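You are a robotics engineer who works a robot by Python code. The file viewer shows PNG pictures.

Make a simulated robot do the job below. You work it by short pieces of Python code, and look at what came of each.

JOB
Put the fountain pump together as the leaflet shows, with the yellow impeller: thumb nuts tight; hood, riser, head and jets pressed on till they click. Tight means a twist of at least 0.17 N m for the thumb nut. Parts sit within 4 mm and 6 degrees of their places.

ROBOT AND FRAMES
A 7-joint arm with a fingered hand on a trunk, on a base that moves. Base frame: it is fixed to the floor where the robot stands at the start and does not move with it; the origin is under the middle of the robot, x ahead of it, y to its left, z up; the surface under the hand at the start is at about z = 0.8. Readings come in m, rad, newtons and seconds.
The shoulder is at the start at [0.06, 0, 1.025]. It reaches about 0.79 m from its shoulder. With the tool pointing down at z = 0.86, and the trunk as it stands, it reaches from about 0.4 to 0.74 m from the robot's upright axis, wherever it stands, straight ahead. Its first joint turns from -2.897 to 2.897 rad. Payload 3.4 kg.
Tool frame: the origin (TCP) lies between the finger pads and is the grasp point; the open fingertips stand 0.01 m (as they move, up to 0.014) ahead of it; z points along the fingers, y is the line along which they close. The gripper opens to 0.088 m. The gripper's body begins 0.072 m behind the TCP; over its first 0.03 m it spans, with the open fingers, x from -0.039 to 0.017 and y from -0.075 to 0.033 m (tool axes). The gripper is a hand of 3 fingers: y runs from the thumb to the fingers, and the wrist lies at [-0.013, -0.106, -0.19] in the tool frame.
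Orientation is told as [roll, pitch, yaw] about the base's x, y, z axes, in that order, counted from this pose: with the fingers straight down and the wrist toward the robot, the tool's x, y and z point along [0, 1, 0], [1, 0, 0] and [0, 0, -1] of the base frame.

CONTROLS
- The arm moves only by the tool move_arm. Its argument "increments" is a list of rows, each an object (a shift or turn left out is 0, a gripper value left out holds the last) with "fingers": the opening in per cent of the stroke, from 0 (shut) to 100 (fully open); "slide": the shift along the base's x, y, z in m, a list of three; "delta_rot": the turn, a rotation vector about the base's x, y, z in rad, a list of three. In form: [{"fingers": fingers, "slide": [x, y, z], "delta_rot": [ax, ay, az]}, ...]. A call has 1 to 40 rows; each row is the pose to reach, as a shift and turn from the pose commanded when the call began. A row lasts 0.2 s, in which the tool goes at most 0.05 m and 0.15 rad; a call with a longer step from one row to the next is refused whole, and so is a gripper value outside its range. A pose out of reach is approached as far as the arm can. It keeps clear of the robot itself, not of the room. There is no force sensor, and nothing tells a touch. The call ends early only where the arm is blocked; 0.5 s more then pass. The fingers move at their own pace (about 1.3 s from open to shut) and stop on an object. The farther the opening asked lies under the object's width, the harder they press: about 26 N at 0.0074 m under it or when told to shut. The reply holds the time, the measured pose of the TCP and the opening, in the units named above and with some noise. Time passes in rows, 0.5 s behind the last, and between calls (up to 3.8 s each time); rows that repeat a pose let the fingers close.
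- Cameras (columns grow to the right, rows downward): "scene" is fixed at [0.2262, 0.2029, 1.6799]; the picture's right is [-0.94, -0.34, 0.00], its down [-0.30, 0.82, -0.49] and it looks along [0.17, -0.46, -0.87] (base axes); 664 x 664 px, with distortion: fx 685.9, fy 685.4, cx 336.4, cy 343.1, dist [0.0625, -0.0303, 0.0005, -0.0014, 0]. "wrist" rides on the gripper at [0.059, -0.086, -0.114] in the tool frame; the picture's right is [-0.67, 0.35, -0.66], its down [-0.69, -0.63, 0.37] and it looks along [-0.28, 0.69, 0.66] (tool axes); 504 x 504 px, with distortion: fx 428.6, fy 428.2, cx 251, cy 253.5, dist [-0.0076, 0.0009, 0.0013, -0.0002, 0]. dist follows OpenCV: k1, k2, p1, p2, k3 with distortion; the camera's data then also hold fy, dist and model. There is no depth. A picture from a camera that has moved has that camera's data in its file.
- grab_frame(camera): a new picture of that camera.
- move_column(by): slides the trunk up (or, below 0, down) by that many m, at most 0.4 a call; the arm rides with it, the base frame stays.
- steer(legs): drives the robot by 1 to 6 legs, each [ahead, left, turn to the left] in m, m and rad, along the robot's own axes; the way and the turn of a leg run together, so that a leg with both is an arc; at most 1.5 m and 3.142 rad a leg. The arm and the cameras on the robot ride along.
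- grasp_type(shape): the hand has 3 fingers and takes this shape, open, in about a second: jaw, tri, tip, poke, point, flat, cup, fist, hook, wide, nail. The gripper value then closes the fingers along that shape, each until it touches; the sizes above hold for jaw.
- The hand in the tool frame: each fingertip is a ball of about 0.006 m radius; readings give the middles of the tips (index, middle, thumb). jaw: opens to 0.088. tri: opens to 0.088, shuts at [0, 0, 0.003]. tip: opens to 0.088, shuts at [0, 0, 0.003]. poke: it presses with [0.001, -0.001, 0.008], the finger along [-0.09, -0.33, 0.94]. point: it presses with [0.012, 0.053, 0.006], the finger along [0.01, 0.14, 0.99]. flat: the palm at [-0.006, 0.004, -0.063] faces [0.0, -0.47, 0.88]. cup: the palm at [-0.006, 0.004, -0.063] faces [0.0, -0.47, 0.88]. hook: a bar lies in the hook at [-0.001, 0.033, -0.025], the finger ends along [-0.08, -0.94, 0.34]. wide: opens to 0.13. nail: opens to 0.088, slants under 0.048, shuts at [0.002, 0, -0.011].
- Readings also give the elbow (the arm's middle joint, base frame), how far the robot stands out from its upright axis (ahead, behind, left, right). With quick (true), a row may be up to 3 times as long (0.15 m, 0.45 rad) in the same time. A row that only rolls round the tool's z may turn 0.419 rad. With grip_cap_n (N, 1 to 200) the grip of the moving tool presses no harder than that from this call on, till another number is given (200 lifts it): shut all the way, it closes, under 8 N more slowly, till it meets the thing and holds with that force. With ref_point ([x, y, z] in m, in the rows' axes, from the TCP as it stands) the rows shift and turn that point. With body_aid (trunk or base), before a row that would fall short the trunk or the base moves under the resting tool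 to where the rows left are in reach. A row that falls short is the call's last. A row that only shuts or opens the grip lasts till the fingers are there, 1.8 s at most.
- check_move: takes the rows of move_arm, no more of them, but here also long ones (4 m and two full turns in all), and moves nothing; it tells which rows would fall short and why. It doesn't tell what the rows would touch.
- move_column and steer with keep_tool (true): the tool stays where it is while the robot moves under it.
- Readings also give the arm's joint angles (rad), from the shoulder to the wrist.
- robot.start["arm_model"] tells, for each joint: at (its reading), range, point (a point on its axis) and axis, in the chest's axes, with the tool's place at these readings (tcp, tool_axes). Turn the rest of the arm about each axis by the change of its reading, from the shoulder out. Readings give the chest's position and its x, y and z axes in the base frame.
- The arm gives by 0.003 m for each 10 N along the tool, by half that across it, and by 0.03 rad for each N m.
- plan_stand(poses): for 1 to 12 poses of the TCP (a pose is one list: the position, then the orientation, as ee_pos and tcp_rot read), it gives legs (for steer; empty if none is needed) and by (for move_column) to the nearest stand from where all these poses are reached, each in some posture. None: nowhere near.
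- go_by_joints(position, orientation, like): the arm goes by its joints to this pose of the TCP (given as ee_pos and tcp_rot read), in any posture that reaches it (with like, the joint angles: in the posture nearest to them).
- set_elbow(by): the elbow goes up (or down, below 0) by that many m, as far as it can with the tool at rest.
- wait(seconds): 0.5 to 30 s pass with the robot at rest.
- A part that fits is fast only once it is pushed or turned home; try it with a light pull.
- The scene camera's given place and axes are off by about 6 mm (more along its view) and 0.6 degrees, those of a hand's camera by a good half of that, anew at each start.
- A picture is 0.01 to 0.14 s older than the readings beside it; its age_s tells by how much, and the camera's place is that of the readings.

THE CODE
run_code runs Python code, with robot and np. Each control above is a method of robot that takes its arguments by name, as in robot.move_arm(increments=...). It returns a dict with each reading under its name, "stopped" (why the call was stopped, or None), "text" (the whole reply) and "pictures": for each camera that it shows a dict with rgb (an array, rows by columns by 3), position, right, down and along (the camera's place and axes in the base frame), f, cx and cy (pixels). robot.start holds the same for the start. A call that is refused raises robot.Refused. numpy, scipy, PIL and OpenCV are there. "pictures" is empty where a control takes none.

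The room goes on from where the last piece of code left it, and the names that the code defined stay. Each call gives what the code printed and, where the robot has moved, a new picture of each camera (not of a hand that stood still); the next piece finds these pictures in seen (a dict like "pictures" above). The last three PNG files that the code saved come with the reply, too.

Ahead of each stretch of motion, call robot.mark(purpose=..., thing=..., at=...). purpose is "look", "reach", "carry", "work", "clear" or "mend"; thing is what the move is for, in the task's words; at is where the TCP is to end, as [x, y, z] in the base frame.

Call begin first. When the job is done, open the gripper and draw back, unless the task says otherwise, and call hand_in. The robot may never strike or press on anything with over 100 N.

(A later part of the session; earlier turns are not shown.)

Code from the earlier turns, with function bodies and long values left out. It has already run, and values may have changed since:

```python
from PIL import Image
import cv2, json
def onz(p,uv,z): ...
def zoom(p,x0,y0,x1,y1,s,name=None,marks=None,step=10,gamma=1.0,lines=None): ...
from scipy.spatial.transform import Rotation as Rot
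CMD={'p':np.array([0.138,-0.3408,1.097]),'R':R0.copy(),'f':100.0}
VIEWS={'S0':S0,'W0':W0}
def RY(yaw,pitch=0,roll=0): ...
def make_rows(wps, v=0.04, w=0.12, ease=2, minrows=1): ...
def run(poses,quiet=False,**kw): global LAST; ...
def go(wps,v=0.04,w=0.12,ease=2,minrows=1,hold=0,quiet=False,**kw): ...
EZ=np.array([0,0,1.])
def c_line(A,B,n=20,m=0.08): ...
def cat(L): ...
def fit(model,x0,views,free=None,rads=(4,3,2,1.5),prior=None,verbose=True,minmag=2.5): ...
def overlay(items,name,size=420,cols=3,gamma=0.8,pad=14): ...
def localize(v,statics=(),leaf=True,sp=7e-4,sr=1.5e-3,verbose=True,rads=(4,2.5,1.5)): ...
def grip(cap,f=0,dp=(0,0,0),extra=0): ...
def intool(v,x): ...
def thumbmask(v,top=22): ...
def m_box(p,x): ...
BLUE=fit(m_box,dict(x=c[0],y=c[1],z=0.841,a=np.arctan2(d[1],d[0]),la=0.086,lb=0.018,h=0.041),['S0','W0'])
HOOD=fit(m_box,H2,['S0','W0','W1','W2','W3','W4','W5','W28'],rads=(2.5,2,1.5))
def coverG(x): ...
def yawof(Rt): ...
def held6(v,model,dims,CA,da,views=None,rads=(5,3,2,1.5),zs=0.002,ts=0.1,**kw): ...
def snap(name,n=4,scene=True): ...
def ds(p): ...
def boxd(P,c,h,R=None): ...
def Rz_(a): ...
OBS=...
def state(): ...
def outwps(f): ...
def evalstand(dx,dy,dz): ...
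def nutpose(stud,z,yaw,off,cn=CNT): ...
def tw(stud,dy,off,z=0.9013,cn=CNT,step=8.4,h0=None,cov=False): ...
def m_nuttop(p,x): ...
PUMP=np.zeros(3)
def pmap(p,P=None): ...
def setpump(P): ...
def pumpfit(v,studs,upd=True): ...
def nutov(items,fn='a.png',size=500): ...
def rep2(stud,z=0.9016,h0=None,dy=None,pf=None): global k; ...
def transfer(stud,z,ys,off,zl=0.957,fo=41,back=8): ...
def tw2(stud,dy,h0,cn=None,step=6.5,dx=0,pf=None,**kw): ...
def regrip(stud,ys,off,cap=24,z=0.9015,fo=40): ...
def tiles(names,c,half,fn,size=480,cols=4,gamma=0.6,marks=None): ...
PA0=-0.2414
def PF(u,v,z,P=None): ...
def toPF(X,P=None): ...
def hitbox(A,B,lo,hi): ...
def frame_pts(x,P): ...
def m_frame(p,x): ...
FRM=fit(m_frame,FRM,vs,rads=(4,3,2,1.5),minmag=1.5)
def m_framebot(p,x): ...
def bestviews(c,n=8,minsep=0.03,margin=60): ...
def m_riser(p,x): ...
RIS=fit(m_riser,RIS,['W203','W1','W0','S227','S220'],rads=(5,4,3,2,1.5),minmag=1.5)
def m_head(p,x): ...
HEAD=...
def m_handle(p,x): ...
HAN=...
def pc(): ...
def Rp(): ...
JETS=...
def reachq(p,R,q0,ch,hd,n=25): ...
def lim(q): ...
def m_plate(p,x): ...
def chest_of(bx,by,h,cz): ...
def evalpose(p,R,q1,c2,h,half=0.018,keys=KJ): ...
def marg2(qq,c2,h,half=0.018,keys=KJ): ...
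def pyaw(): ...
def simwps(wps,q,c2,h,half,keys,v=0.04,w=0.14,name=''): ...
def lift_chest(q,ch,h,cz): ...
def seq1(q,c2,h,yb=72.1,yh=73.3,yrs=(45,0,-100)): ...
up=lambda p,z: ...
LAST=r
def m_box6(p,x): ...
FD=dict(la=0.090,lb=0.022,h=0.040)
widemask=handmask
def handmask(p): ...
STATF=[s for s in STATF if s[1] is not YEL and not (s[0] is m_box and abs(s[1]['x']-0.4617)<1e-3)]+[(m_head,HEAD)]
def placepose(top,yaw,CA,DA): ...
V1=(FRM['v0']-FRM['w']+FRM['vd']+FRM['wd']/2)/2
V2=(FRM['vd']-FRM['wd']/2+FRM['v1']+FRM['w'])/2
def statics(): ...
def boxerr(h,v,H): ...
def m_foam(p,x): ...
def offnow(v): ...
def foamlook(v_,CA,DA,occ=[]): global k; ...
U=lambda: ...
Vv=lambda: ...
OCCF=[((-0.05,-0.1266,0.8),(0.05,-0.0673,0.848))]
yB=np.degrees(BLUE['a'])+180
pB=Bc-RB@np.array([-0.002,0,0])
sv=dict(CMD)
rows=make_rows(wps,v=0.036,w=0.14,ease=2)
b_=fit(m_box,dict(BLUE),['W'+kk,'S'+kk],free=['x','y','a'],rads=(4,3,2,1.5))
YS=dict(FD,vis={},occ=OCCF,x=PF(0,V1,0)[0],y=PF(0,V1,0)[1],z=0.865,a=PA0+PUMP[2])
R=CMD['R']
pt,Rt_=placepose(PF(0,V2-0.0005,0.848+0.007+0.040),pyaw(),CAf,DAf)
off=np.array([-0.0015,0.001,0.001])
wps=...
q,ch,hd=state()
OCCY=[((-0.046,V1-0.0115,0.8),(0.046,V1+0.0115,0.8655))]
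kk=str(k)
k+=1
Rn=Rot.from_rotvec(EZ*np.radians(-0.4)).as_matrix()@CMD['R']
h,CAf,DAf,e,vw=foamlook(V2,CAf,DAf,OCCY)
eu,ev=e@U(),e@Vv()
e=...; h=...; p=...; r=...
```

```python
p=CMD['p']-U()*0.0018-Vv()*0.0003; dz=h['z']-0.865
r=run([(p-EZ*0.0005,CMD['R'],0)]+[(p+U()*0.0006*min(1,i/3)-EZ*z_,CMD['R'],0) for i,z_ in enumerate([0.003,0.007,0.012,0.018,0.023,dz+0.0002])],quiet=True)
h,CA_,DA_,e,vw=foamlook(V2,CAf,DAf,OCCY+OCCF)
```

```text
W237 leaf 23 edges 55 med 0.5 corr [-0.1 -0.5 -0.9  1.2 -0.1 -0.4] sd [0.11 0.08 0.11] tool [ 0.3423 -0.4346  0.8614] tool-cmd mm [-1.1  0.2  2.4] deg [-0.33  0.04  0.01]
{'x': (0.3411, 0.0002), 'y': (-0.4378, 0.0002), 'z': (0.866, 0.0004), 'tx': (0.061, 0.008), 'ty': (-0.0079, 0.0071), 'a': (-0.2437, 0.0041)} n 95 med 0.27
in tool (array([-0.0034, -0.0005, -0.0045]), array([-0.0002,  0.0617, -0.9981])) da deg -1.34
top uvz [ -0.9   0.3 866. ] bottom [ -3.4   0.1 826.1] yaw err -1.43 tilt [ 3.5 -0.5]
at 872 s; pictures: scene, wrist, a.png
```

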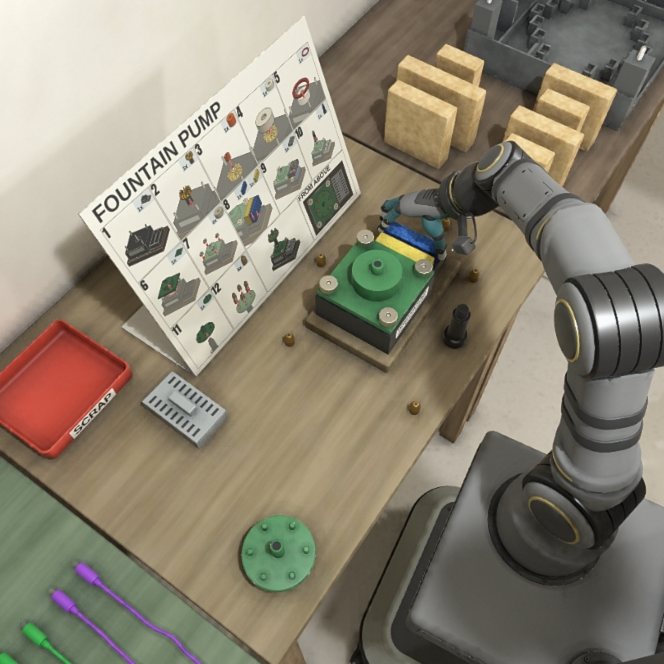

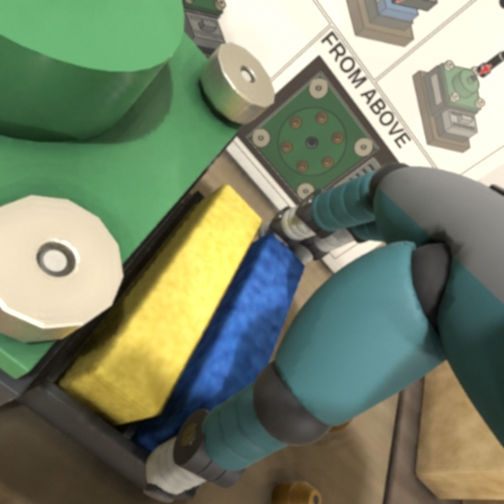

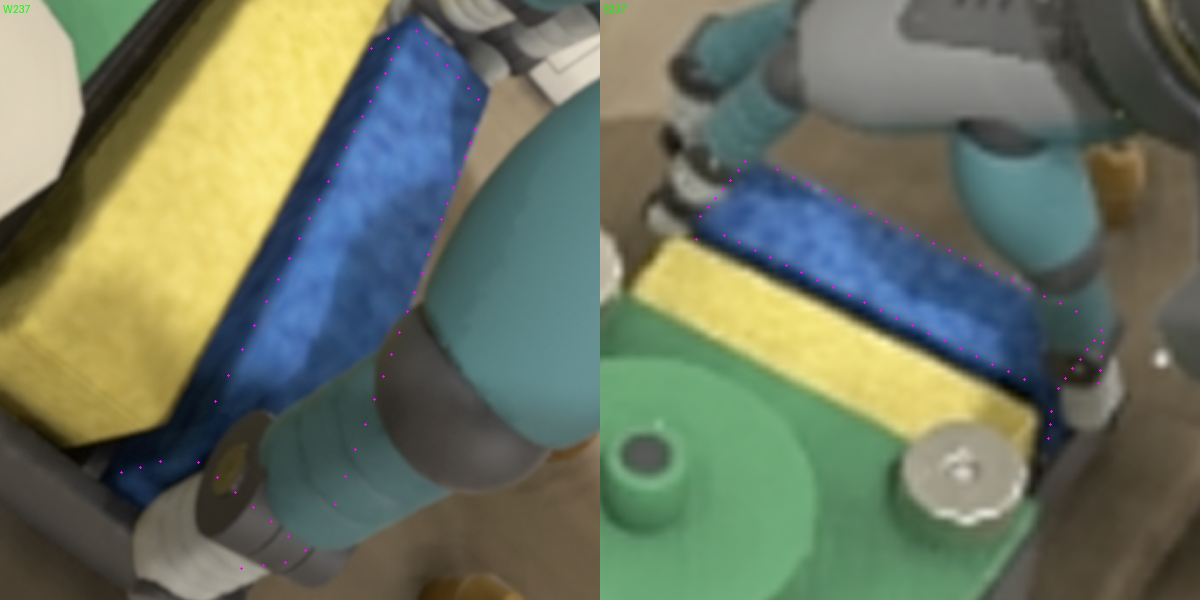

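```python
q,ch,hd=state()
for dzc in (0.10,0.13):
    c2=ch+EZ*dzc; A=pyaw(); yh=73.3; print('---',c2)
    Ho=np.array([HOOD['x'],HOOD['y'],0.834]); Ri=np.array([RIS['x'],RIS['y'],0.86]); He=np.array([HEAD['x'],HEAD['y'],0.843]); S3=PF(0,-0.097,0.883)
    q1=simwps([(np.array([0.43,-0.25,0.965]),RY(30)),(up(Ho,0.89),RY(yh)),(Ho,)],q,c2,hd,0.02,('leaf','pump','head','tray','foot'),name='toHOOD')
    q1=simwps([(up(Ho,0.88),),(np.array([0.43,-0.2,0.975]),),(PF(0,-0.04,0.98),),(up(S3,0.95),RY(A+90)),(S3,)],q1,c2,hd,0.012,('leaf','pump','riser','head','tray','foams'),name='onHOOD')
    q1=simwps([(up(S3,0.925),),(up(Ri,0.92),RY(40)),(Ri,)],q1,c2,hd,0.025,('leaf','pump','foams'),name='toRIS')
    q1=simwps([(up(Ri,0.95),),(PF(0,0,1.01),RY(5)),(PF(0,0,0.975),)],q1,c2,hd,0.018,('leaf','pump','foams'),name='onRIS')
    q1=simwps([(PF(0,0,1.03),),(np.array([0.36,-0.15,1.0]),RY(20)),(up(He,0.89),RY(30)),(He,)],q1,c2,hd,0.02,('leaf','pump','riseron'),name='toHEAD')
    q1=simwps([(up(He,0.89),),(np.array([0.36,-0.17,1.05]),RY(25)),(PF(0,0,1.07),RY(25)),(PF(0,0,1.027),)],q1,c2,hd,0.014,('leaf','pump'),name='onHEAD')
    for j,yaws in [('JB',(-95,)),('JA',(-30,-20)),('JC',(77,-103)),('JD',(45,60,75)),('JE',(-15,)),('JF',(-15,))]:
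        for yaw in yaws:
            qq=reachq(np.r_[JETS[j],0.812],RY(yaw),q1,c2,hd); print('   ',j,yaw,marg2(qq,c2,hd),round(lim(qq),2),np.round(qq,2))
```

```text
--- [-0.0102 -0.106   1.024 ]
toHOOD 14 {'arm': (38, 'leaf', 14), 'body': (28, 'leaf', 14), 'fing': (27, 'pump', 3)} lim 0.55 q6 0.77 step 0.15 [-0.02  0.84 -0.09  1.33  0.84  1.05 -1.9 ]
onHOOD 16 {'arm': (44, 'leaf', 1), 'body': (35, 'leaf', 1), 'fing': (8, 'pump', 16)} lim 0.22 q6 1.08 step 0.15 [ 0.63  0.83 -0.37  1.23  0.68  1.66 -2.55]
toRIS 9 {'arm': (104, 'pump', 9), 'body': (44, 'pump', 9), 'fing': (8, 'pump', 1)} lim 0.28 q6 1.13 step 0.25 [ 0.57  0.27 -0.54  2.23  0.84  1.13 -2.47]
onRIS 9 {'arm': (118, 'pump', 1), 'body': (53, 'pump', 1), 'fing': (28, 'pump', 1)} lim 0.35 q6 0.79 step 0.2 [ 0.36 -0.02 -0.37  2.09  0.74  0.79 -1.39]
toHEAD 15 {'arm': (107, 'riseron', 1), 'body': (42, 'riseron', 1), 'fing': (-4, 'riseron', 1)} lim 0.04 q6 0.07 step 1.38 [-0.1   0.08  0.44  2.52  2.8   0.11 -2.91]
onHEAD 15 {'arm': (208, 'pump', 15), 'body': (144, 'pump', 15), 'fing': (89, 'pump', 15)} lim 0.05 q6 0.07 step 1.62 [-1.06 -0.33 -1.63  1.84  0.31  1.03 -1.3 ]
    JB -95 {'arm': (15, 'tower'), 'body': (10, 'leaf'), 'fing': (11, 'leaf')} -0.56 [-2.86 -0.75 -3.13  1.58 -0.91  0.83  1.92]
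    JA -30 {'arm': (40, 'tower'), 'body': (23, 'pump'), 'fing': (21, 'plate')} -0.99 [-3.39 -0.45 -3.56  2.18  0.3  -0.07  0.03]
    JA -20 {'arm': (24, 'tower'), 'body': (18, 'pump'), 'fing': (24, 'plate')} -0.51 [-2.88 -0.41 -3.08  2.18  0.38 -0.11 -0.37]
    JC 77 {'arm': (68, 'foams'), 'body': (25, 'hoodon'), 'fing': (6, 'plate')} 0.37 [-1.45 -1.1  -2.18  1.46 -0.37  1.43 -2.19]
    JC -103 {'arm': (30, 'tower'), 'body': (9, 'pump'), 'fing': (15, 'plate')} 0.28 [ 0.33  0.38 -0.41  2.29 -1.26  0.4   2.16]
    JD 45 {'arm': (73, 'pump'), 'body': (53, 'pump'), 'fing': (51, 'plate')} -0.04 [-1.06 -0.6  -1.83  2.6   0.15  0.46 -1.83]
    JD 60 {'arm': (59, 'pump'), 'body': (44, 'pump'), 'fing': (56, 'plate')} 0.07 [-1.2  -0.64 -1.9   2.5   0.02  0.62 -1.89]
    JD 75 {'arm': (37, 'tower'), 'body': (33, 'pump'), 'fing': (50, 'plate')} 0.16 [-1.33 -0.7  -1.94  2.41 -0.1   0.78 -1.95]
    JE -15 {'arm': (64, 'foams'), 'body': (43, 'hoodon'), 'fing': (58, 'plate')} 0.11 [-1.65 -0.92 -2.46  1.51  0.01  0.44 -1.  ]
    JF -15 {'arm': (71, 'foams'), 'body': (56, 'hoodon'), 'fing': (49, 'plate')} 0.17 [-1.47 -0.84 -2.39  1.71  0.06  0.39 -1.12]
--- [-0.0102 -0.106   1.054 ]
toHOOD 14 {'arm': (38, 'leaf', 14), 'body': (28, 'leaf', 14), 'fing': (36, 'leaf', 14)} lim 0.53 q6 0.77 step 0.16 [-0.02  0.91 -0.08  1.33  0.87  1.01 -1.95]
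onHOOD 16 {'arm': (44, 'leaf', 1), 'body': (35, 'leaf', 1), 'fing': (8, 'pump', 16)} lim 0.29 q6 1.04 step 0.15 [ 0.64  0.89 -0.35  1.24  0.69  1.61 -2.58]
toRIS 9 {'arm': (104, 'pump', 9), 'body': (44, 'pump', 9), 'fing': (8, 'pump', 1)} lim 0.34 q6 1.08 step 0.25 [ 0.6   0.37 -0.5   2.23  0.92  1.08 -2.57]
onRIS 9 {'arm': (118, 'pump', 1), 'body': (53, 'pump', 1), 'fing': (28, 'pump', 1)} lim 0.34 q6 0.73 step 0.2 [ 0.34  0.04 -0.39  2.14  0.84  0.73 -1.51]
toHEAD 15 {'arm': (107, 'riseron', 1), 'body': (42, 'riseron', 1), 'fing': (-4, 'riseron', 1)} lim -0.24 q6 0.06 step 1.6 [-0.17  0.21  0.36  2.52  3.11  0.22 -3.24]
onHEAD 15 {'arm': (208, 'pump', 15), 'body': (144, 'pump', 15), 'fing': (89, 'pump', 15)} lim -2.24 q6 0.02 step 3.77 [-4.25  0.42 -4.8   1.9   3.36 -0.94 -4.42]
    JB -95 {'arm': (28, 'pump'), 'body': (10, 'leaf'), 'fing': (11, 'leaf')} -4.28 [-6.43  0.92 -6.84  1.56  2.8  -0.62 -1.52]
    JA -30 {'arm': (44, 'tower'), 'body': (23, 'pump'), 'fing': (21, 'plate')} -3.78 [-6.2   0.51 -6.34  2.16  3.85  0.21 -3.61]
    JA -20 {'arm': (26, 'tower'), 'body': (18, 'pump'), 'fing': (24, 'plate')} -3.46 [-5.84  0.53 -6.03  2.17  3.67  0.22 -3.72]
    JC 77 {'arm': (68, 'foams'), 'body': (25, 'hoodon'), 'fing': (6, 'plate')} -2.78 [-4.6   1.17 -5.34  1.44  2.72 -1.39 -5.33]
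    JC -103 {'arm': (23, 'tower'), 'body': (9, 'pump'), 'fing': (15, 'plate')} -4.7 [-6.5   0.77 -7.26  2.27  3.48 -0.09 -2.3 ]
    JD 45 {'arm': (73, 'pump'), 'body': (53, 'pump'), 'fing': (51, 'plate')} -2.58 [-4.34  0.72 -5.15  2.58  3.11 -0.36 -4.89]
    JD 60 {'arm': (59, 'pump'), 'body': (44, 'pump'), 'fing': (56, 'plate')} -2.61 [-4.44  0.77 -5.18  2.48  3.   -0.54 -4.96]
    JD 75 {'arm': (38, 'tower'), 'body': (33, 'pump'), 'fing': (50, 'plate')} -2.63 [-4.54  0.82 -5.19  2.39  2.89 -0.7  -5.03]
    JE -15 {'arm': (64, 'foams'), 'body': (43, 'hoodon'), 'fing': (58, 'plate')} -3.04 [-4.8   1.   -5.61  1.49  3.12 -0.4  -4.16]
    JF -15 {'arm': (71, 'foams'), 'body': (56, 'hoodon'), 'fing': (49, 'plate')} -2.98 [-4.62  0.92 -5.55  1.7   3.16 -0.34 -4.27]
at 872 s; pictures: none, as the robot has not moved
```

```python
p=CMD['p']; R=CMD['R']
robot.mark(purpose='clear',thing='blue foam',at=[float(a) for a in p+EZ*0.08])
r=run([(p-EZ*0.0005,R,82),(p-EZ*0.0005,R,82)],quiet=True)
c0=np.array(LAST['chest position'])
r=robot.move_column(by=0.08); LAST=r; CMD['p']=CMD['p']+EZ*0.08; print(r['text'])
r=robot.grasp_type(shape='jaw'); LAST=r; CMD['f']=100
kk=str(k); k+=1; snap(kk); widemask('W'+kk); pumpfit('S'+kk,['FL','BL','BR','FR']); localize('W'+kk,statics(),sp=5e-4,sr=1e-3)
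print(LAST['ee_pos'],CMD['p'])
YS=dict(FD,vis={},occ=OCCF,x=PF(0,V1,0)[0],y=PF(0,V1,0)[1],z=0.865,a=PA0+PUMP[2]); BS=dict(FD,vis={},occ=OCCF+OCCY,x=PF(0,V2,0)[0],y=PF(0,V2,0)[1],z=0.865,a=PA0+PUMP[2])
YS=fit(m_foam,YS,['W235','W236','W'+kk,'S'+kk,'S234'],free=['x','y','z','a'],rads=(3,2,1.5)); boxerr(YS,V1,0.04)
BS=fit(m_foam,BS,['W'+kk,'S'+kk],free=['x','y','z','a'],rads=(3,2,1.5)); boxerr(BS,V2,0.04)
overlay([('W236',m_foam,YS),('W'+kk,m_foam,BS),('S'+kk,m_foam,BS)],'a.png',size=600)
```

```text
t: 875.4
ee_pos: [0.3426, -0.4341, 0.9392]
tcp_rot: [-0.004, -0.003, -0.22]
gripper_width: 0.1084
shape: wide
fingertips: [[0.0052, 0.0587, -0.003], [-0.0087, 0.0602, -0.0021], [-0.0006, -0.0596, -0.0044]]
joint angles: [0.337, 0.192, -0.621, 1.948, 0.887, 0.757, -1.401]
elbow: [0.1113, -0.1618, 1.2573]
trunk travel left (down, up): [-0.478, 0.112]
robot x, y, heading: [-0.0081, -0.1072, -0.118]
stands out: [0.457, 0.273, 0.279, 0.328]
chest position: [-0.0097, -0.1069, 1.0046]
chest axes: [[0.9935, -0.1141, 0.0005], [0.1141, 0.9935, 0.0], [-0.0005, 0.0001, 1.0]]
S238 pump [-4.11 -1.08  2.44] res [-1.05 -2.38 -0.72 -0.33  1.33 -1.03  0.44  3.73  0.13]
W238 leaf 87 edges 74 med 0.53 corr [-0.5 -0.9 -0.3  3.1  1.2  0.7] sd [0.14 0.14 0.1 ] tool [ 0.3432 -0.4341  0.9396] tool-cmd mm [-0.3  0.8  1. ] deg [-0.34  0.18 -0.06]
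[0.3426, -0.434, 0.9397] [ 0.3435 -0.4348  0.9386]
{'x': (0.3499, 0.0001), 'y': (-0.4124, 0.0), 'z': (0.8641, 0.0001), 'a': (-0.1946, 0.001)} n 224 med 0.48
Traceback (most recent call last):
  File "code246", line 11, in <module>
    YS=fit(m_foam,YS,['W235','W236','W'+kk,'S'+kk,'S234'],free=['x','y','z','a'],rads=(3,2,1.5)); boxerr(YS,V1,0.04)
                                                                                                  ~~~~~~^^^^^^^^^^^^
  File "code236", line 17, in boxerr
    c=cen3(h); b=c-H*axis_of(h); print('top uvz',np.round(1000*(toPF(c)-[0,v,0]),1),'bottom',np.round(1000*(toPF(b)-[0,v,0]),1),'yaw err',round((np.degrees(h['a'])-pyaw()+90)%180-90,2),'tilt',np.round(np.degrees([h['tx'],h['ty']]),1)); return b-PF(0,v,b[2])
                                                                                                                                                                                                                     ~^^^^^^
KeyError: 'tx'
at 877 s; pictures: scene, wrist
```

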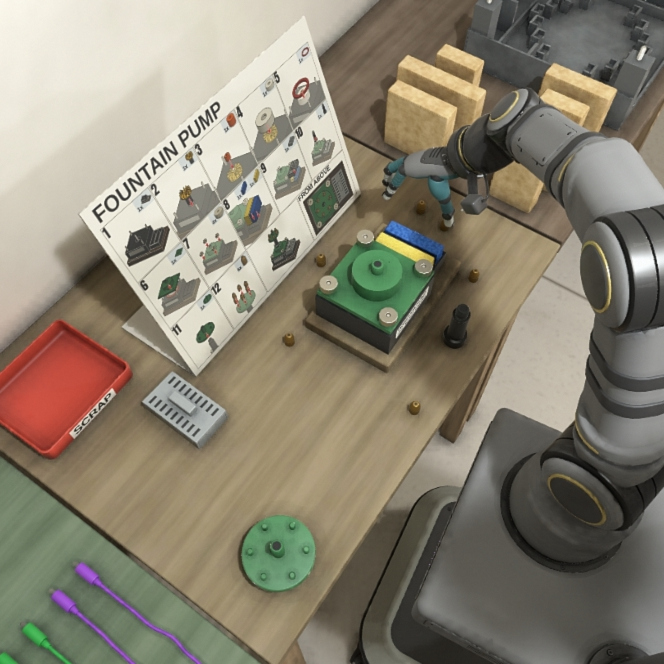

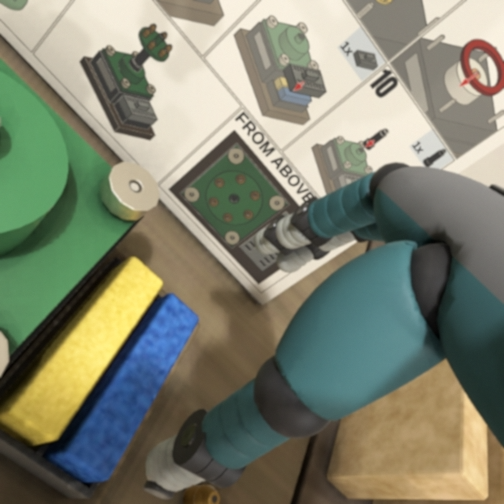

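```python
setpump(np.array([-0.0042,0.00047,np.radians(1.3)])); pumpfit('S238',['FL','BL','BR'],upd=False)
localize('W238',statics(),sp=5e-4,sr=1e-3)
YS=dict(FD,vis={},occ=OCCF,x=PF(0,V1,0)[0],y=PF(0,V1,0)[1],z=0.865,a=PA0+PUMP[2],tx=0,ty=0); BS=dict(FD,vis={},occ=OCCF+OCCY,x=PF(0,V2,0)[0],y=PF(0,V2,0)[1],z=0.865,a=PA0+PUMP[2],tx=0,ty=0)
YS=fit(m_foam,YS,['W235','W238','S238','S234'],free=['x','y','z','a'],rads=(3,2,1.5)); boxerr(YS,V1,0.04)
BS=fit(m_foam,BS,['W238','S238'],free=['x','y','z','a'],rads=(3,2,1.5)); boxerr(BS,V2,0.04)
overlay([('W235',m_foam,YS),('W238',m_foam,YS),('S238',m_foam,YS),('W238',m_foam,BS),('S238',m_foam,BS),('W238',m_frame,FRM)],'a.png',size=600)
```

```text
S238 pump [-4.22  0.57  1.23] res [ 0.04  0.04 -0.06  0.12  0.02 -0.16 -0.01]
W238 leaf 87 edges 85 med 0.49 corr [-0.2 -0.4 -0.1  1.5  2.   1.3] sd [0.12 0.11 0.09] tool [ 0.3432 -0.4344  0.9395] tool-cmd mm [-0.2  0.4  0.9] deg [-0.31  0.15  0.04]
{'x': (0.3487, 0.0001), 'y': (-0.4122, 0.0001), 'z': (0.865, 0.0002), 'a': (-0.201, 0.001)} n 169 med 0.3
top uvz [  1.   -1.2 865. ] bottom [  1.   -1.2 825. ] yaw err 1.01 tilt [0. 0.]
{'x': (0.3421, 0.0001), 'y': (-0.4389, 0.0001), 'z': (0.8647, 0.0002), 'a': (-0.2063, 0.0011)} n 114 med 0.15
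top uvz [  0.3  -0.5 864.7] bottom [  0.3  -0.5 824.7] yaw err 0.71 tilt [0. 0.]
at 877 s; pictures: a.png
```

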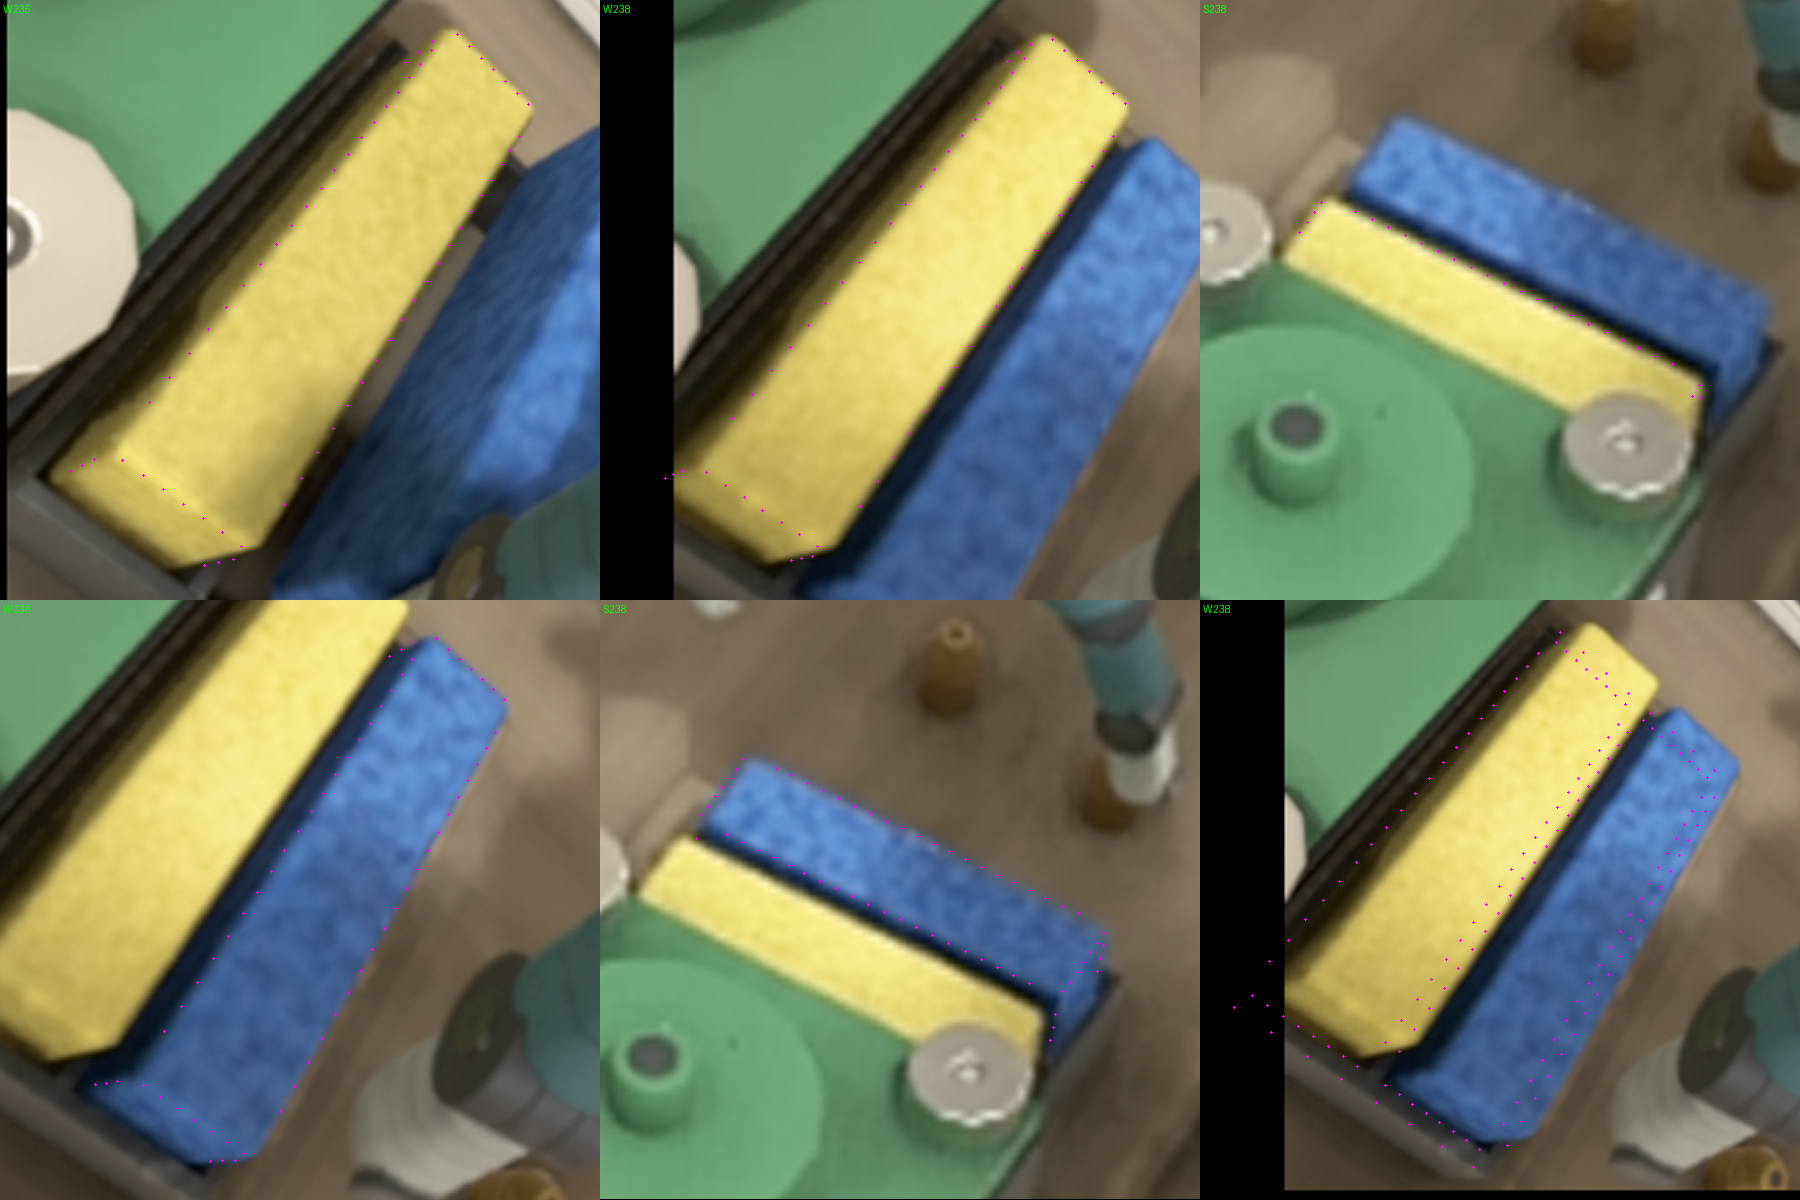

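```python
yh=np.degrees(HOOD['a'])+90; RH=RY(yh); Hc=np.array([HOOD['x']+0.0003,HOOD['y']-0.0002,0.8350]); pH=Hc-RH@np.array([-0.002,-0.0005,0]); off=np.array([-0.0025,0.0005,0])
wps=[(np.array([0.385,-0.345,0.965]),RY(12),70),(np.array([0.46,-0.2,0.95]),RY(45),45),(up(pH-off,0.885)+np.array([-0.006,-0.008,0]),RY(yh-2),32),(up(pH-off,0.855),RH,32),(up(pH-off,0.840),RH,32)]
q,ch,hd=state(); simwps(wps,q,ch,hd,0.04,('leaf','pump','head','tray','foot'))
robot.mark(purpose='reach',thing='hood',at=[float(a) for a in pH])
r=go(wps,v=0.042,w=0.14,ease=3); print(r['fingertips'])
kk=str(k); k+=1; snap(kk); localize('W'+kk,statics(),sp=7e-4,sr=1.5e-3)
print(intool('W'+kk,dict(x=Hc[0],y=Hc[1],z=0.8376))[0])
overlay([('W'+kk,m_handle,HAN),('W'+kk,m_box,HOOD),('S'+kk,m_box,HOOD)],'a.png',size=600)
```

```text
14 {'arm': (39, 'leaf', 14), 'body': (30, 'leaf', 14), 'fing': (25, 'pump', 5)} lim 0.62 q6 0.79 step 0.14 [-0.05  0.8  -0.13  1.33  0.85  1.1  -1.87]
t 880.2 ee [0.556, -0.0812, 0.8417] rot [-0.2  0.1 73.1] w 0.0287 cmd [ 0.5562 -0.0836  0.84  ] stopped None q [-0.023, 0.787, -0.084, 1.333, 0.813, 1.08, -1.845]
[[0.0046, 0.0202, 0.0031], [-0.0083, 0.02, 0.0033], [0.0003, -0.02, 0.002]]
W239 leaf 0 edges 91 med 0.45 corr [-0.  -1.3 -0.  -0.6 -0.6 -1.9] sd [0.24 0.2  0.13] tool [ 0.5552 -0.0816  0.8423] tool-cmd mm [-1.   1.9  2.3] deg [-0.05 -0.02 -0.29]
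[-0.0009 -0.0023  0.0047]
at 880 s; pictures: scene, wrist, a.png
```

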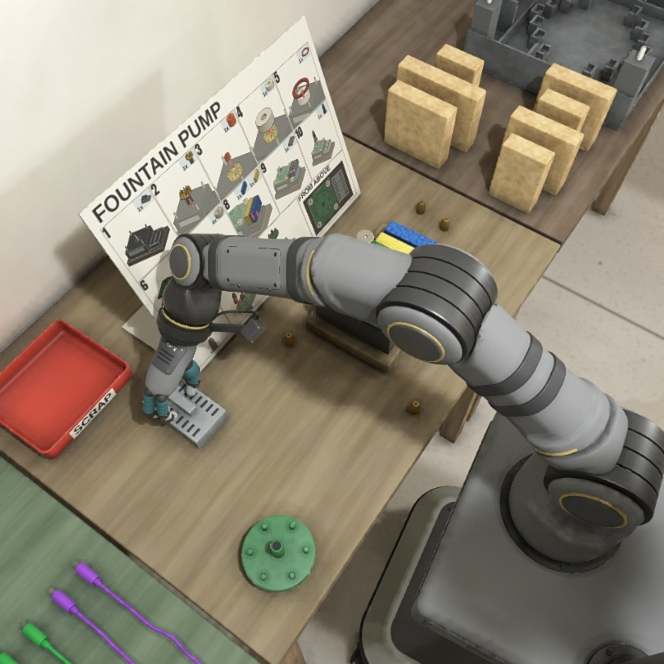

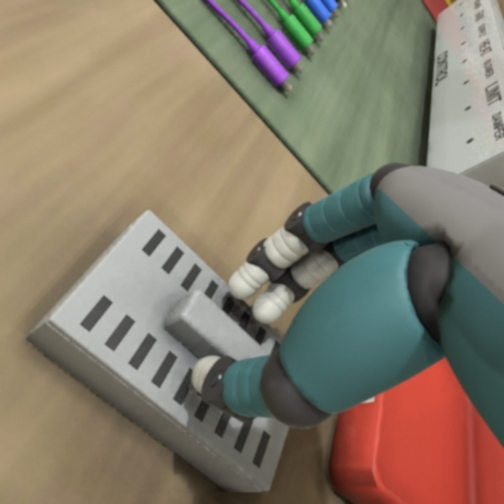

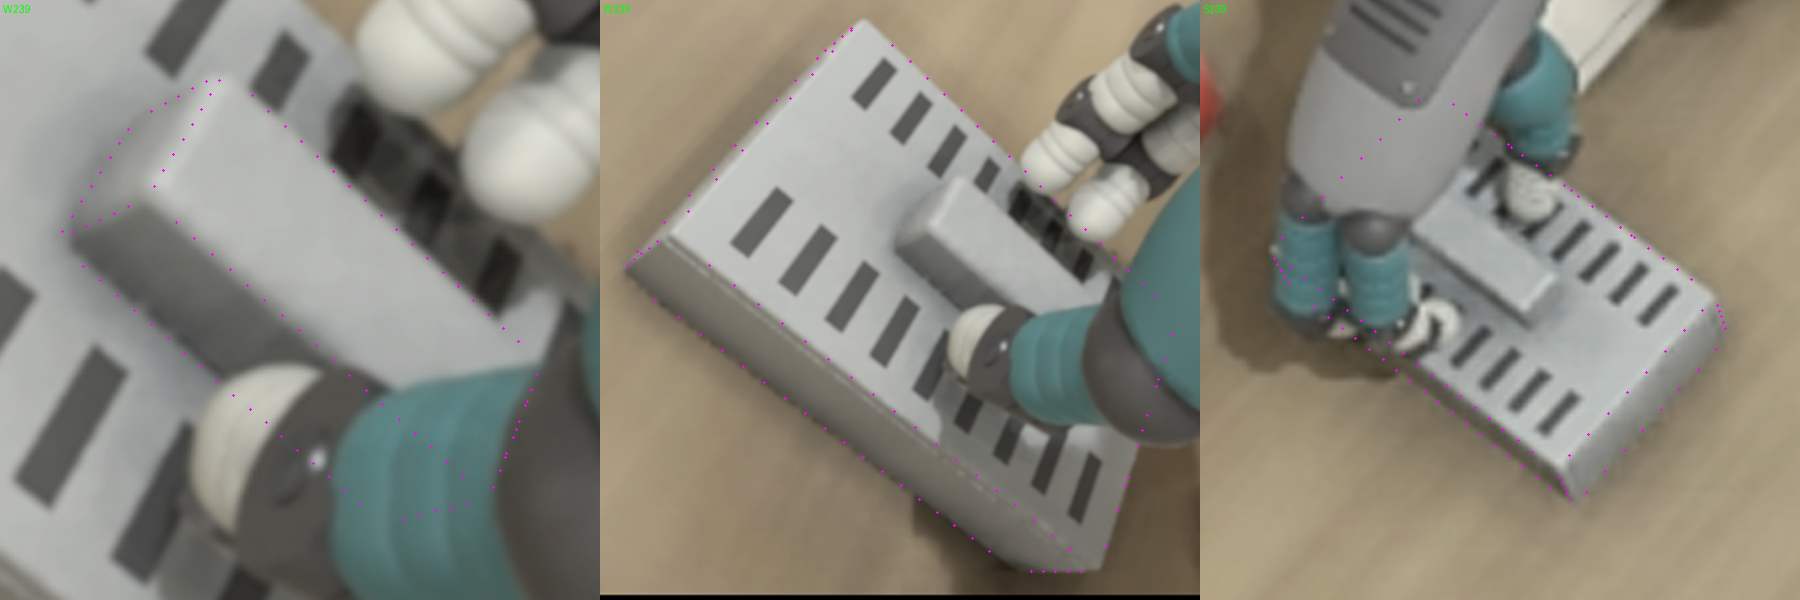

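```python
R=CMD['R']; pg=CMD['p']+R@np.array([0,-0.0016,0.0072])
r=run([(pg+EZ*0.003,R,32),(pg,R,32),(pg,R,0),(pg,R,0)],grip_cap_n=20); print(r['fingertips'])
kk=str(k); k+=1; snap(kk); thumbmask('W'+kk,22)
def m_hood(p,x):
    G,a_=coverG(x); L=m_box6(p,x) if not x.get('nobox') else []
    for sv in (-1,1):
        for i in range(-4,5):
            u=i*x['pitch']; w=x['sw']/2; v0,v1=sv*x['s0'],sv*x['s1']
            L+=[c_line(G(u-w,v0,0),G(u-w,v1,0),3,0.2),c_line(G(u+w,v0,0),G(u+w,v1,0),3,0.2),c_line(G(u-w,v1,0),G(u+w,v1,0),1,0.5),c_line(G(u-w,v0,0),G(u+w,v0,0),1,0.5)]
    X,T=cat(L); key=('o',id(p))
    if key not in x['vis']:
        O=G(0,0,0); M=np.array([G(1,0,0)-O,G(0,1,0)-O,G(0,0,1)-O]); A=(X-O)@M.T; B=np.tile(M@(p['position']-O),(len(A),1))
        ok=~hitbox(A,B,(-0.0205,-0.008,-0.001),(0.0205,0.008,0.0145))
        if x.get('atpump'):
            A=toPF(X); B=np.tile(toPF(p['position']),(len(A),1)); ok&=~hitbox(A,B,(-0.063,-0.063,0.8),(0.063,0.063,0.8885))
            for su in (-1,1): ok&=~hitbox(A,B,(su*0.048-0.013,-0.0615,0.8),(su*0.048+0.013,-0.035,0.903))
        x['vis'][key]=ok
    ok=x['vis'][key]; return [(X[ok],T[ok])]
H3=dict(HOOD,tx=0,ty=0,pitch=0.0098,sw=0.0034,s0=0.012,s1=0.026,vis={})
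print(onz(VIEWS['W239'],[[80,325],[103,296],[112,301],[89,331],[103,343],[143,251],[159,229]],0.8242)[:,:2]@Rz_(HOOD['a'])[:2,:2]-np.array([HOOD['x'],HOOD['y']])@Rz_(HOOD['a'])[:2,:2])
overlay([('W239',m_hood,H3),('W50',m_hood,H3),('S238',m_hood,H3)],'a.png',size=600)
```

```text
t 882.2 ee [0.5542, -0.0827, 0.8363] rot [-0.3  0.  73.1] w 0.0083 cmd [ 0.5557 -0.0851  0.8328] stopped None q [-0.016, 0.796, -0.079, 1.342, 0.819, 1.066, -1.864]
[[0.0047, 0.0047, 0.004], [-0.0097, 0.0036, 0.0038], [-0.0004, -0.0201, 0.0025]]
[[-0.0413 -0.0247]
 [-0.0416 -0.0121]
 [-0.0382 -0.0114]
 [-0.038  -0.0244]
 [-0.0321 -0.0246]
 [-0.0408  0.0125]
 [-0.0414  0.0255]]
at 882 s; pictures: scene, wrist, a.png
```

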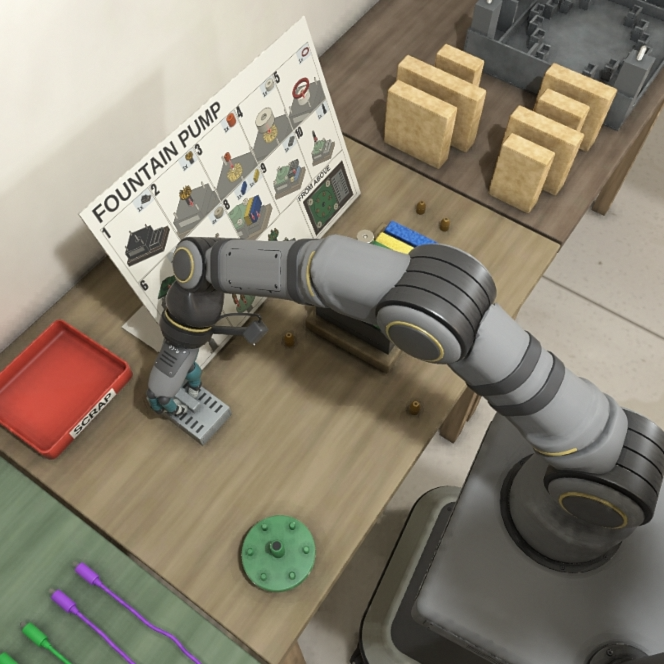

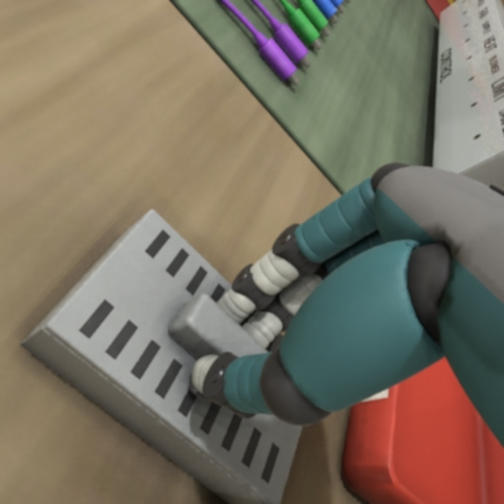

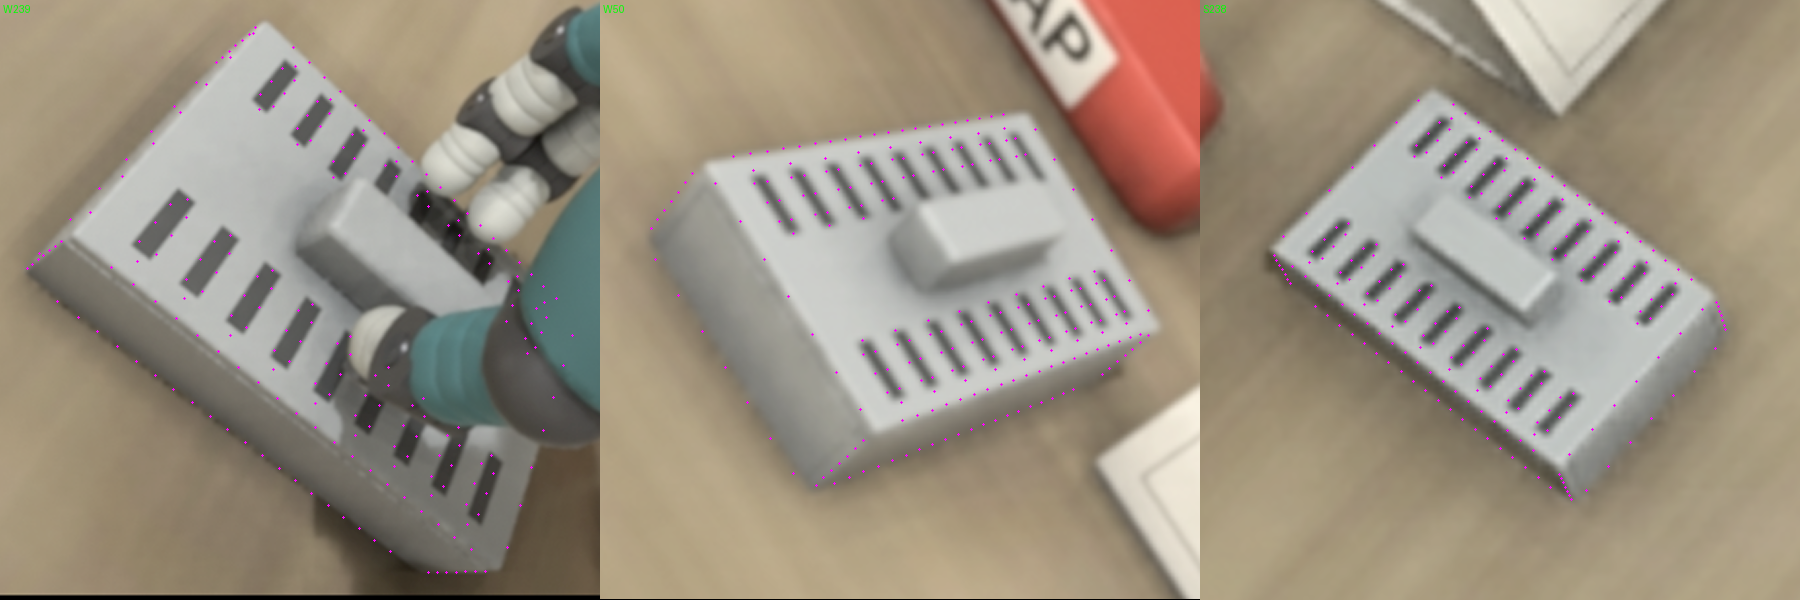

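```python
H3=fit(m_hood,dict(H3,pitch=0.00995,s0=0.0118,s1=0.025,vis={}),['W239','W50','W28','W6','S238'],free=['x','y','z','a','la','lb','h','pitch','sw','s0','s1'],rads=(2.5,2,1.5))
HD_={a:H3[a] for a in ('la','lb','h','pitch','sw','s0','s1')}
STATF=[s for s in STATF if not (s[0] is m_box and abs(s[1]['x']-0.5552)<1e-3)]; print(len(STATF))
robot.mark(purpose='carry',thing='hood',at=[float(a) for a in PF(0,-0.097,0.883)])
p=CMD['p']; r=go([(up(p,0.86)+np.array([-0.004,-0.003,0]),)],v=0.015,ease=1); print(r['fingertips'])
kk=str(k); k+=1; snap(kk); thumbmask('W'+kk,22); localize('W'+kk,statics())
f=np.array(LAST['fingertips']); CAh=(np.array([-0.001,(f[:2,1].mean()+f[2,1])/2,0.012]),np.array([0,0,-1.])); DAh=-np.pi/2
h,CAh,DAh=held6('W'+kk,m_hood,dict(HD_,vis={}),CAh,DAh,views=['W'+kk,'S'+kk],rads=(7,5,3,2,1.5))
overlay([('W'+kk,m_hood,h),('S'+kk,m_hood,h)],'a.png',size=700)
```

```text
{'x': (0.5551, 0.0), 'y': (-0.084, 0.0), 'z': (0.8248, 0.0), 'a': (-0.2917, 0.0004), 'la': (0.0991, 0.0001), 'lb': (0.0585, 0.0), 'h': (0.0269, 0.0001), 'pitch': (0.01, 0.0), 'sw': (0.0038, 0.0), 's0': (0.012, 0.0), 's1': (0.0248, 0.0)} n 1039 med 0.2
5
t 883.2 ee [0.5526, -0.0858, 0.8611] rot [-0.3  0.1 73.1] w 0.0048 cmd [ 0.5517 -0.0881  0.86  ] stopped None q [-0.038, 0.747, -0.122, 1.34, 0.824, 1.119, -1.836]
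[[0.0044, 0.0051, 0.0032], [-0.0112, 0.004, 0.0023], [0.0011, -0.0161, 0.0023]]
W241 leaf 0 edges 0 med None corr [0. 0. 0. 0. 0. 0.] sd [0.7 0.7 0.7] tool [ 0.5526 -0.0864  0.861 ] tool-cmd mm [0.9 1.7 1. ] deg [-0.16 -0.24 -0.22]
{'x': (0.5518, 0.0), 'y': (-0.092, 0.0), 'z': (0.8514, 0.0001), 'tx': (-0.0195, 0.0017), 'ty': (0.0031, 0.0018), 'a': (-0.4322, 0.0008)} n 361 med 0.48
in tool (array([-0.0008, -0.0055,  0.0096]), array([ 0.0147, -0.0041, -0.9999])) da deg -97.82
at 883 s; pictures: scene, wrist, a.png
```

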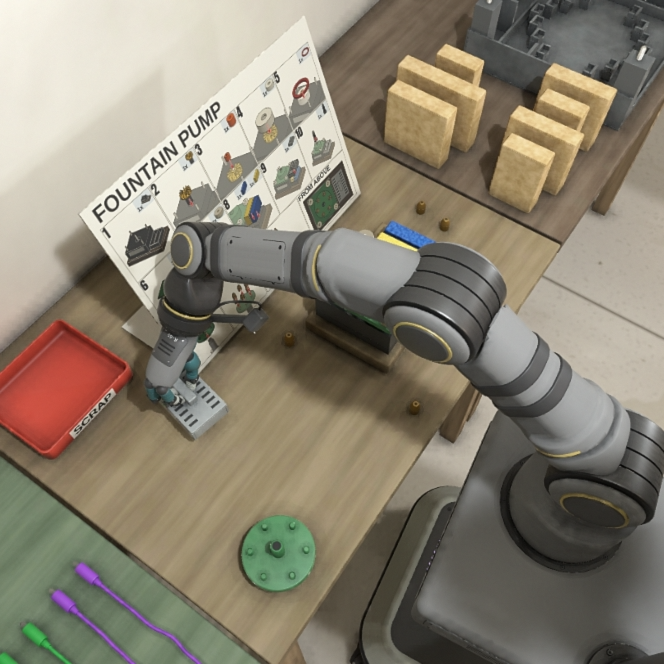

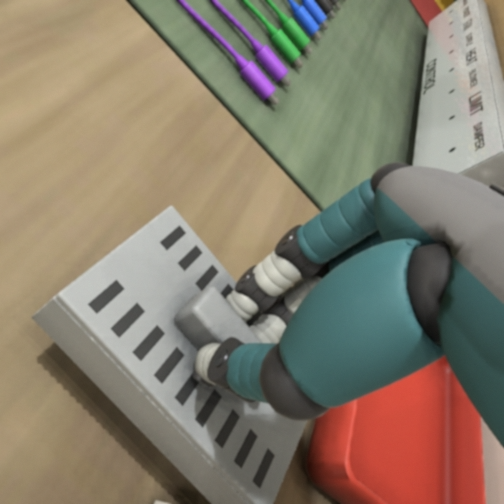

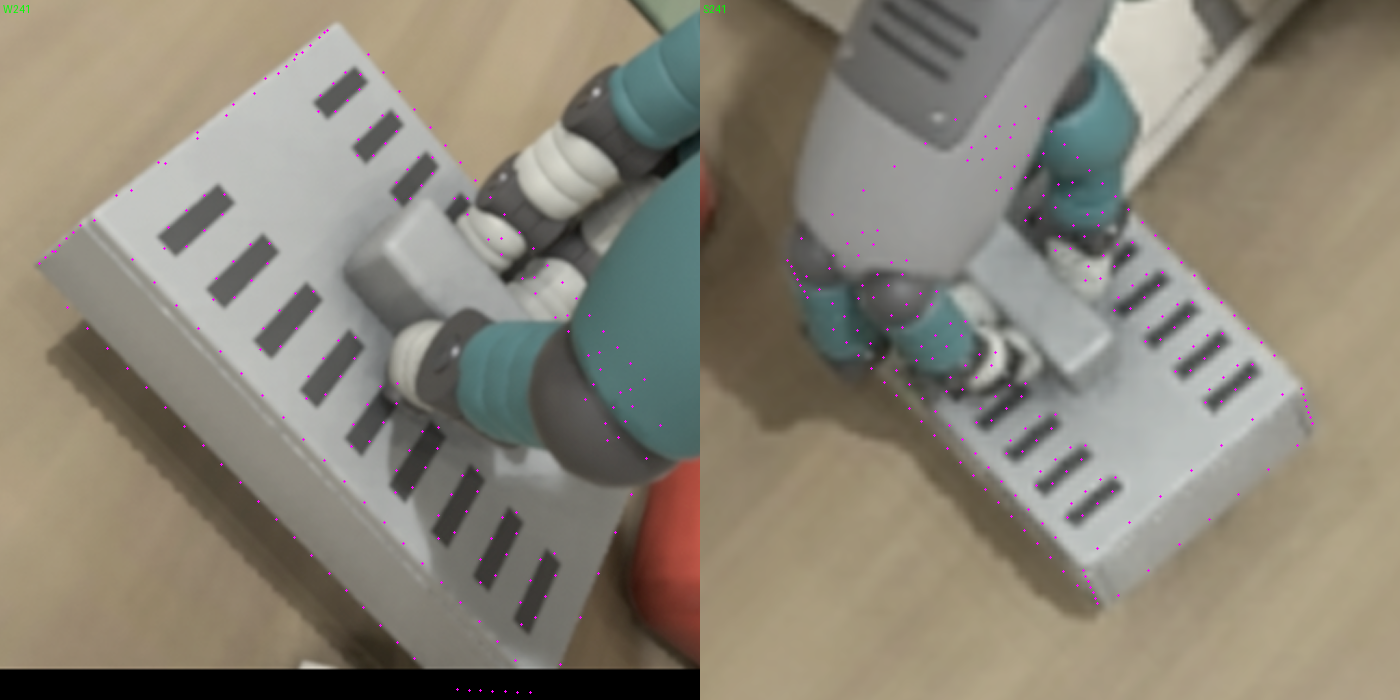

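```python
HD_['h']=0.0248
def heldpts(p,R,CA,DA,dims):
    a=CA[1]/np.linalg.norm(CA[1]); c=p+R@CA[0]; ax=R@a; yw=yawof(R)+DA; e1=np.array([np.cos(yw),np.sin(yw),0]); e1-=ax*(e1@ax); e1/=np.linalg.norm(e1); e2=np.cross(ax,e1)
    return np.array([c+e1*u*dims['la']/2+e2*v*dims['lb']/2-ax*w*dims['h'] for u in np.linspace(-1,1,7) for v in np.linspace(-1,1,5) for w in (0,1)])
def heldmargin(rows,CA,DA,dims,keys):
    return [min((int(round(1000*OBS[k_](heldpts(a,b,CA,DA,dims)).min())),k_) for k_ in keys) for a,b,c in rows]
OBS['foamsin']=lambda P:boxd(P,PF(0,-0.0975,0.845),np.array([0.046,0.026,0.02]),Rp())
VH=(FRM['v0']+FRM['v1'])/2
pt,Rt_=placepose(PF(0.0004,VH-0.004,0.865+0.008+0.0248),pyaw()+0.5,CAh,DAh); off=np.array([-0.001,0.002,0.0015]); p=CMD['p']
wps=[(np.array([0.515,-0.09,0.895]),RY(74)),(np.array([0.43,-0.19,0.97]),RY(74)),(PF(0,-0.03,0.985),RY(78)),(up(pt-off,0.955),Rt_),(pt-off,Rt_)]
q,ch,hd=state(); simwps(wps,q,ch,hd,0.012,('leaf','pump','riser','foams'))
rows=make_rows(wps,v=0.036,w=0.12,ease=3); print(heldmargin(rows,CAh,DAh,HD_,('leaf','pump','foamsin','riser')), np.degrees(yawof(Rt_)))
```

```text
14 {'arm': (66, 'leaf', 1), 'body': (56, 'pump', 14), 'fing': (20, 'pump', 14)} lim 0.07 q6 1.12 step 0.18 [ 0.62  0.83 -0.38  1.1   0.62  1.82 -2.59]
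[(-1, 'leaf'), (13, 'leaf'), (33, 'leaf'), (57, 'leaf'), (72, 'leaf'), (87, 'leaf'), (73, 'pump'), (49, 'pump'), (41, 'pump'), (30, 'pump'), (19, 'pump'), (21, 'pump'), (22, 'pump'), (30, 'pump'), (24, 'pump'), (12, 'pump'), (11, 'pump'), (6, 'foamsin')] 85.791637454731
at 883 s; pictures: none, as the robot has not moved
```

```python
G,_=coverG(h)
print(np.round(ds(np.array([G(u*0.0497,v*0.0295,w) for u in(1,-1) for v in (1,-1) for w in (0,-0.0248)])),4))
G0,_=coverG(H3); print(np.round(ds(np.array([G0(0.0497,-0.0295,w) for w in (0,-0.0248)])),4))
ims=[zoom(VIEWS[v],110,300,240,450,4,step=20,gamma=0.8) for v in ['S238','S239','S240','S241']]
o=Image.new('RGB',(ims[0].width*4,ims[0].height)); [o.paste(t,(i*t.width,0)) for i,t in enumerate(ims)]; o.save('a.png')
for box in [(70,150,150,300),(240,20,330,160),(260,240,310,300)]:
    a=cv2.cvtColor(VIEWS['S228']['rgb'],cv2.COLOR_RGB2GRAY)[box[1]:box[3],box[0]:box[2]].astype(np.float32); b=cv2.cvtColor(VIEWS['S241']['rgb'],cv2.COLOR_RGB2GRAY)[box[1]:box[3],box[0]:box[2]].astype(np.float32)
    print(box,cv2.phaseCorrelate(a,b,cv2.createHanningWindow(a.shape[::-1],cv2.CV_32F)))
```

```text
[[0.3471 0.0722 0.8525]
 [0.3476 0.0722 0.8277]
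 [0.3368 0.0141 0.8522]
 [0.3373 0.0141 0.8274]
 [0.2492 0.0894 0.8506]
 [0.2497 0.0895 0.8258]
 [0.239  0.0313 0.8503]
 [0.2395 0.0314 0.8255]]
[[0.3428 0.0292 0.8248]
 [0.3428 0.0292 0.8   ]]
(70, 150, 150, 300) ((-0.009898816180324843, 0.009526421845009736), 0.991542936762174)
(240, 20, 330, 160) ((-0.0036696907448003913, 0.006549335269511403), 0.9972752771995685)
(260, 240, 310, 300) ((7.962312266111194, 11.830091228922921), -0.1279347473780314)
at 883 s; pictures: none, as the robot has not moved
```

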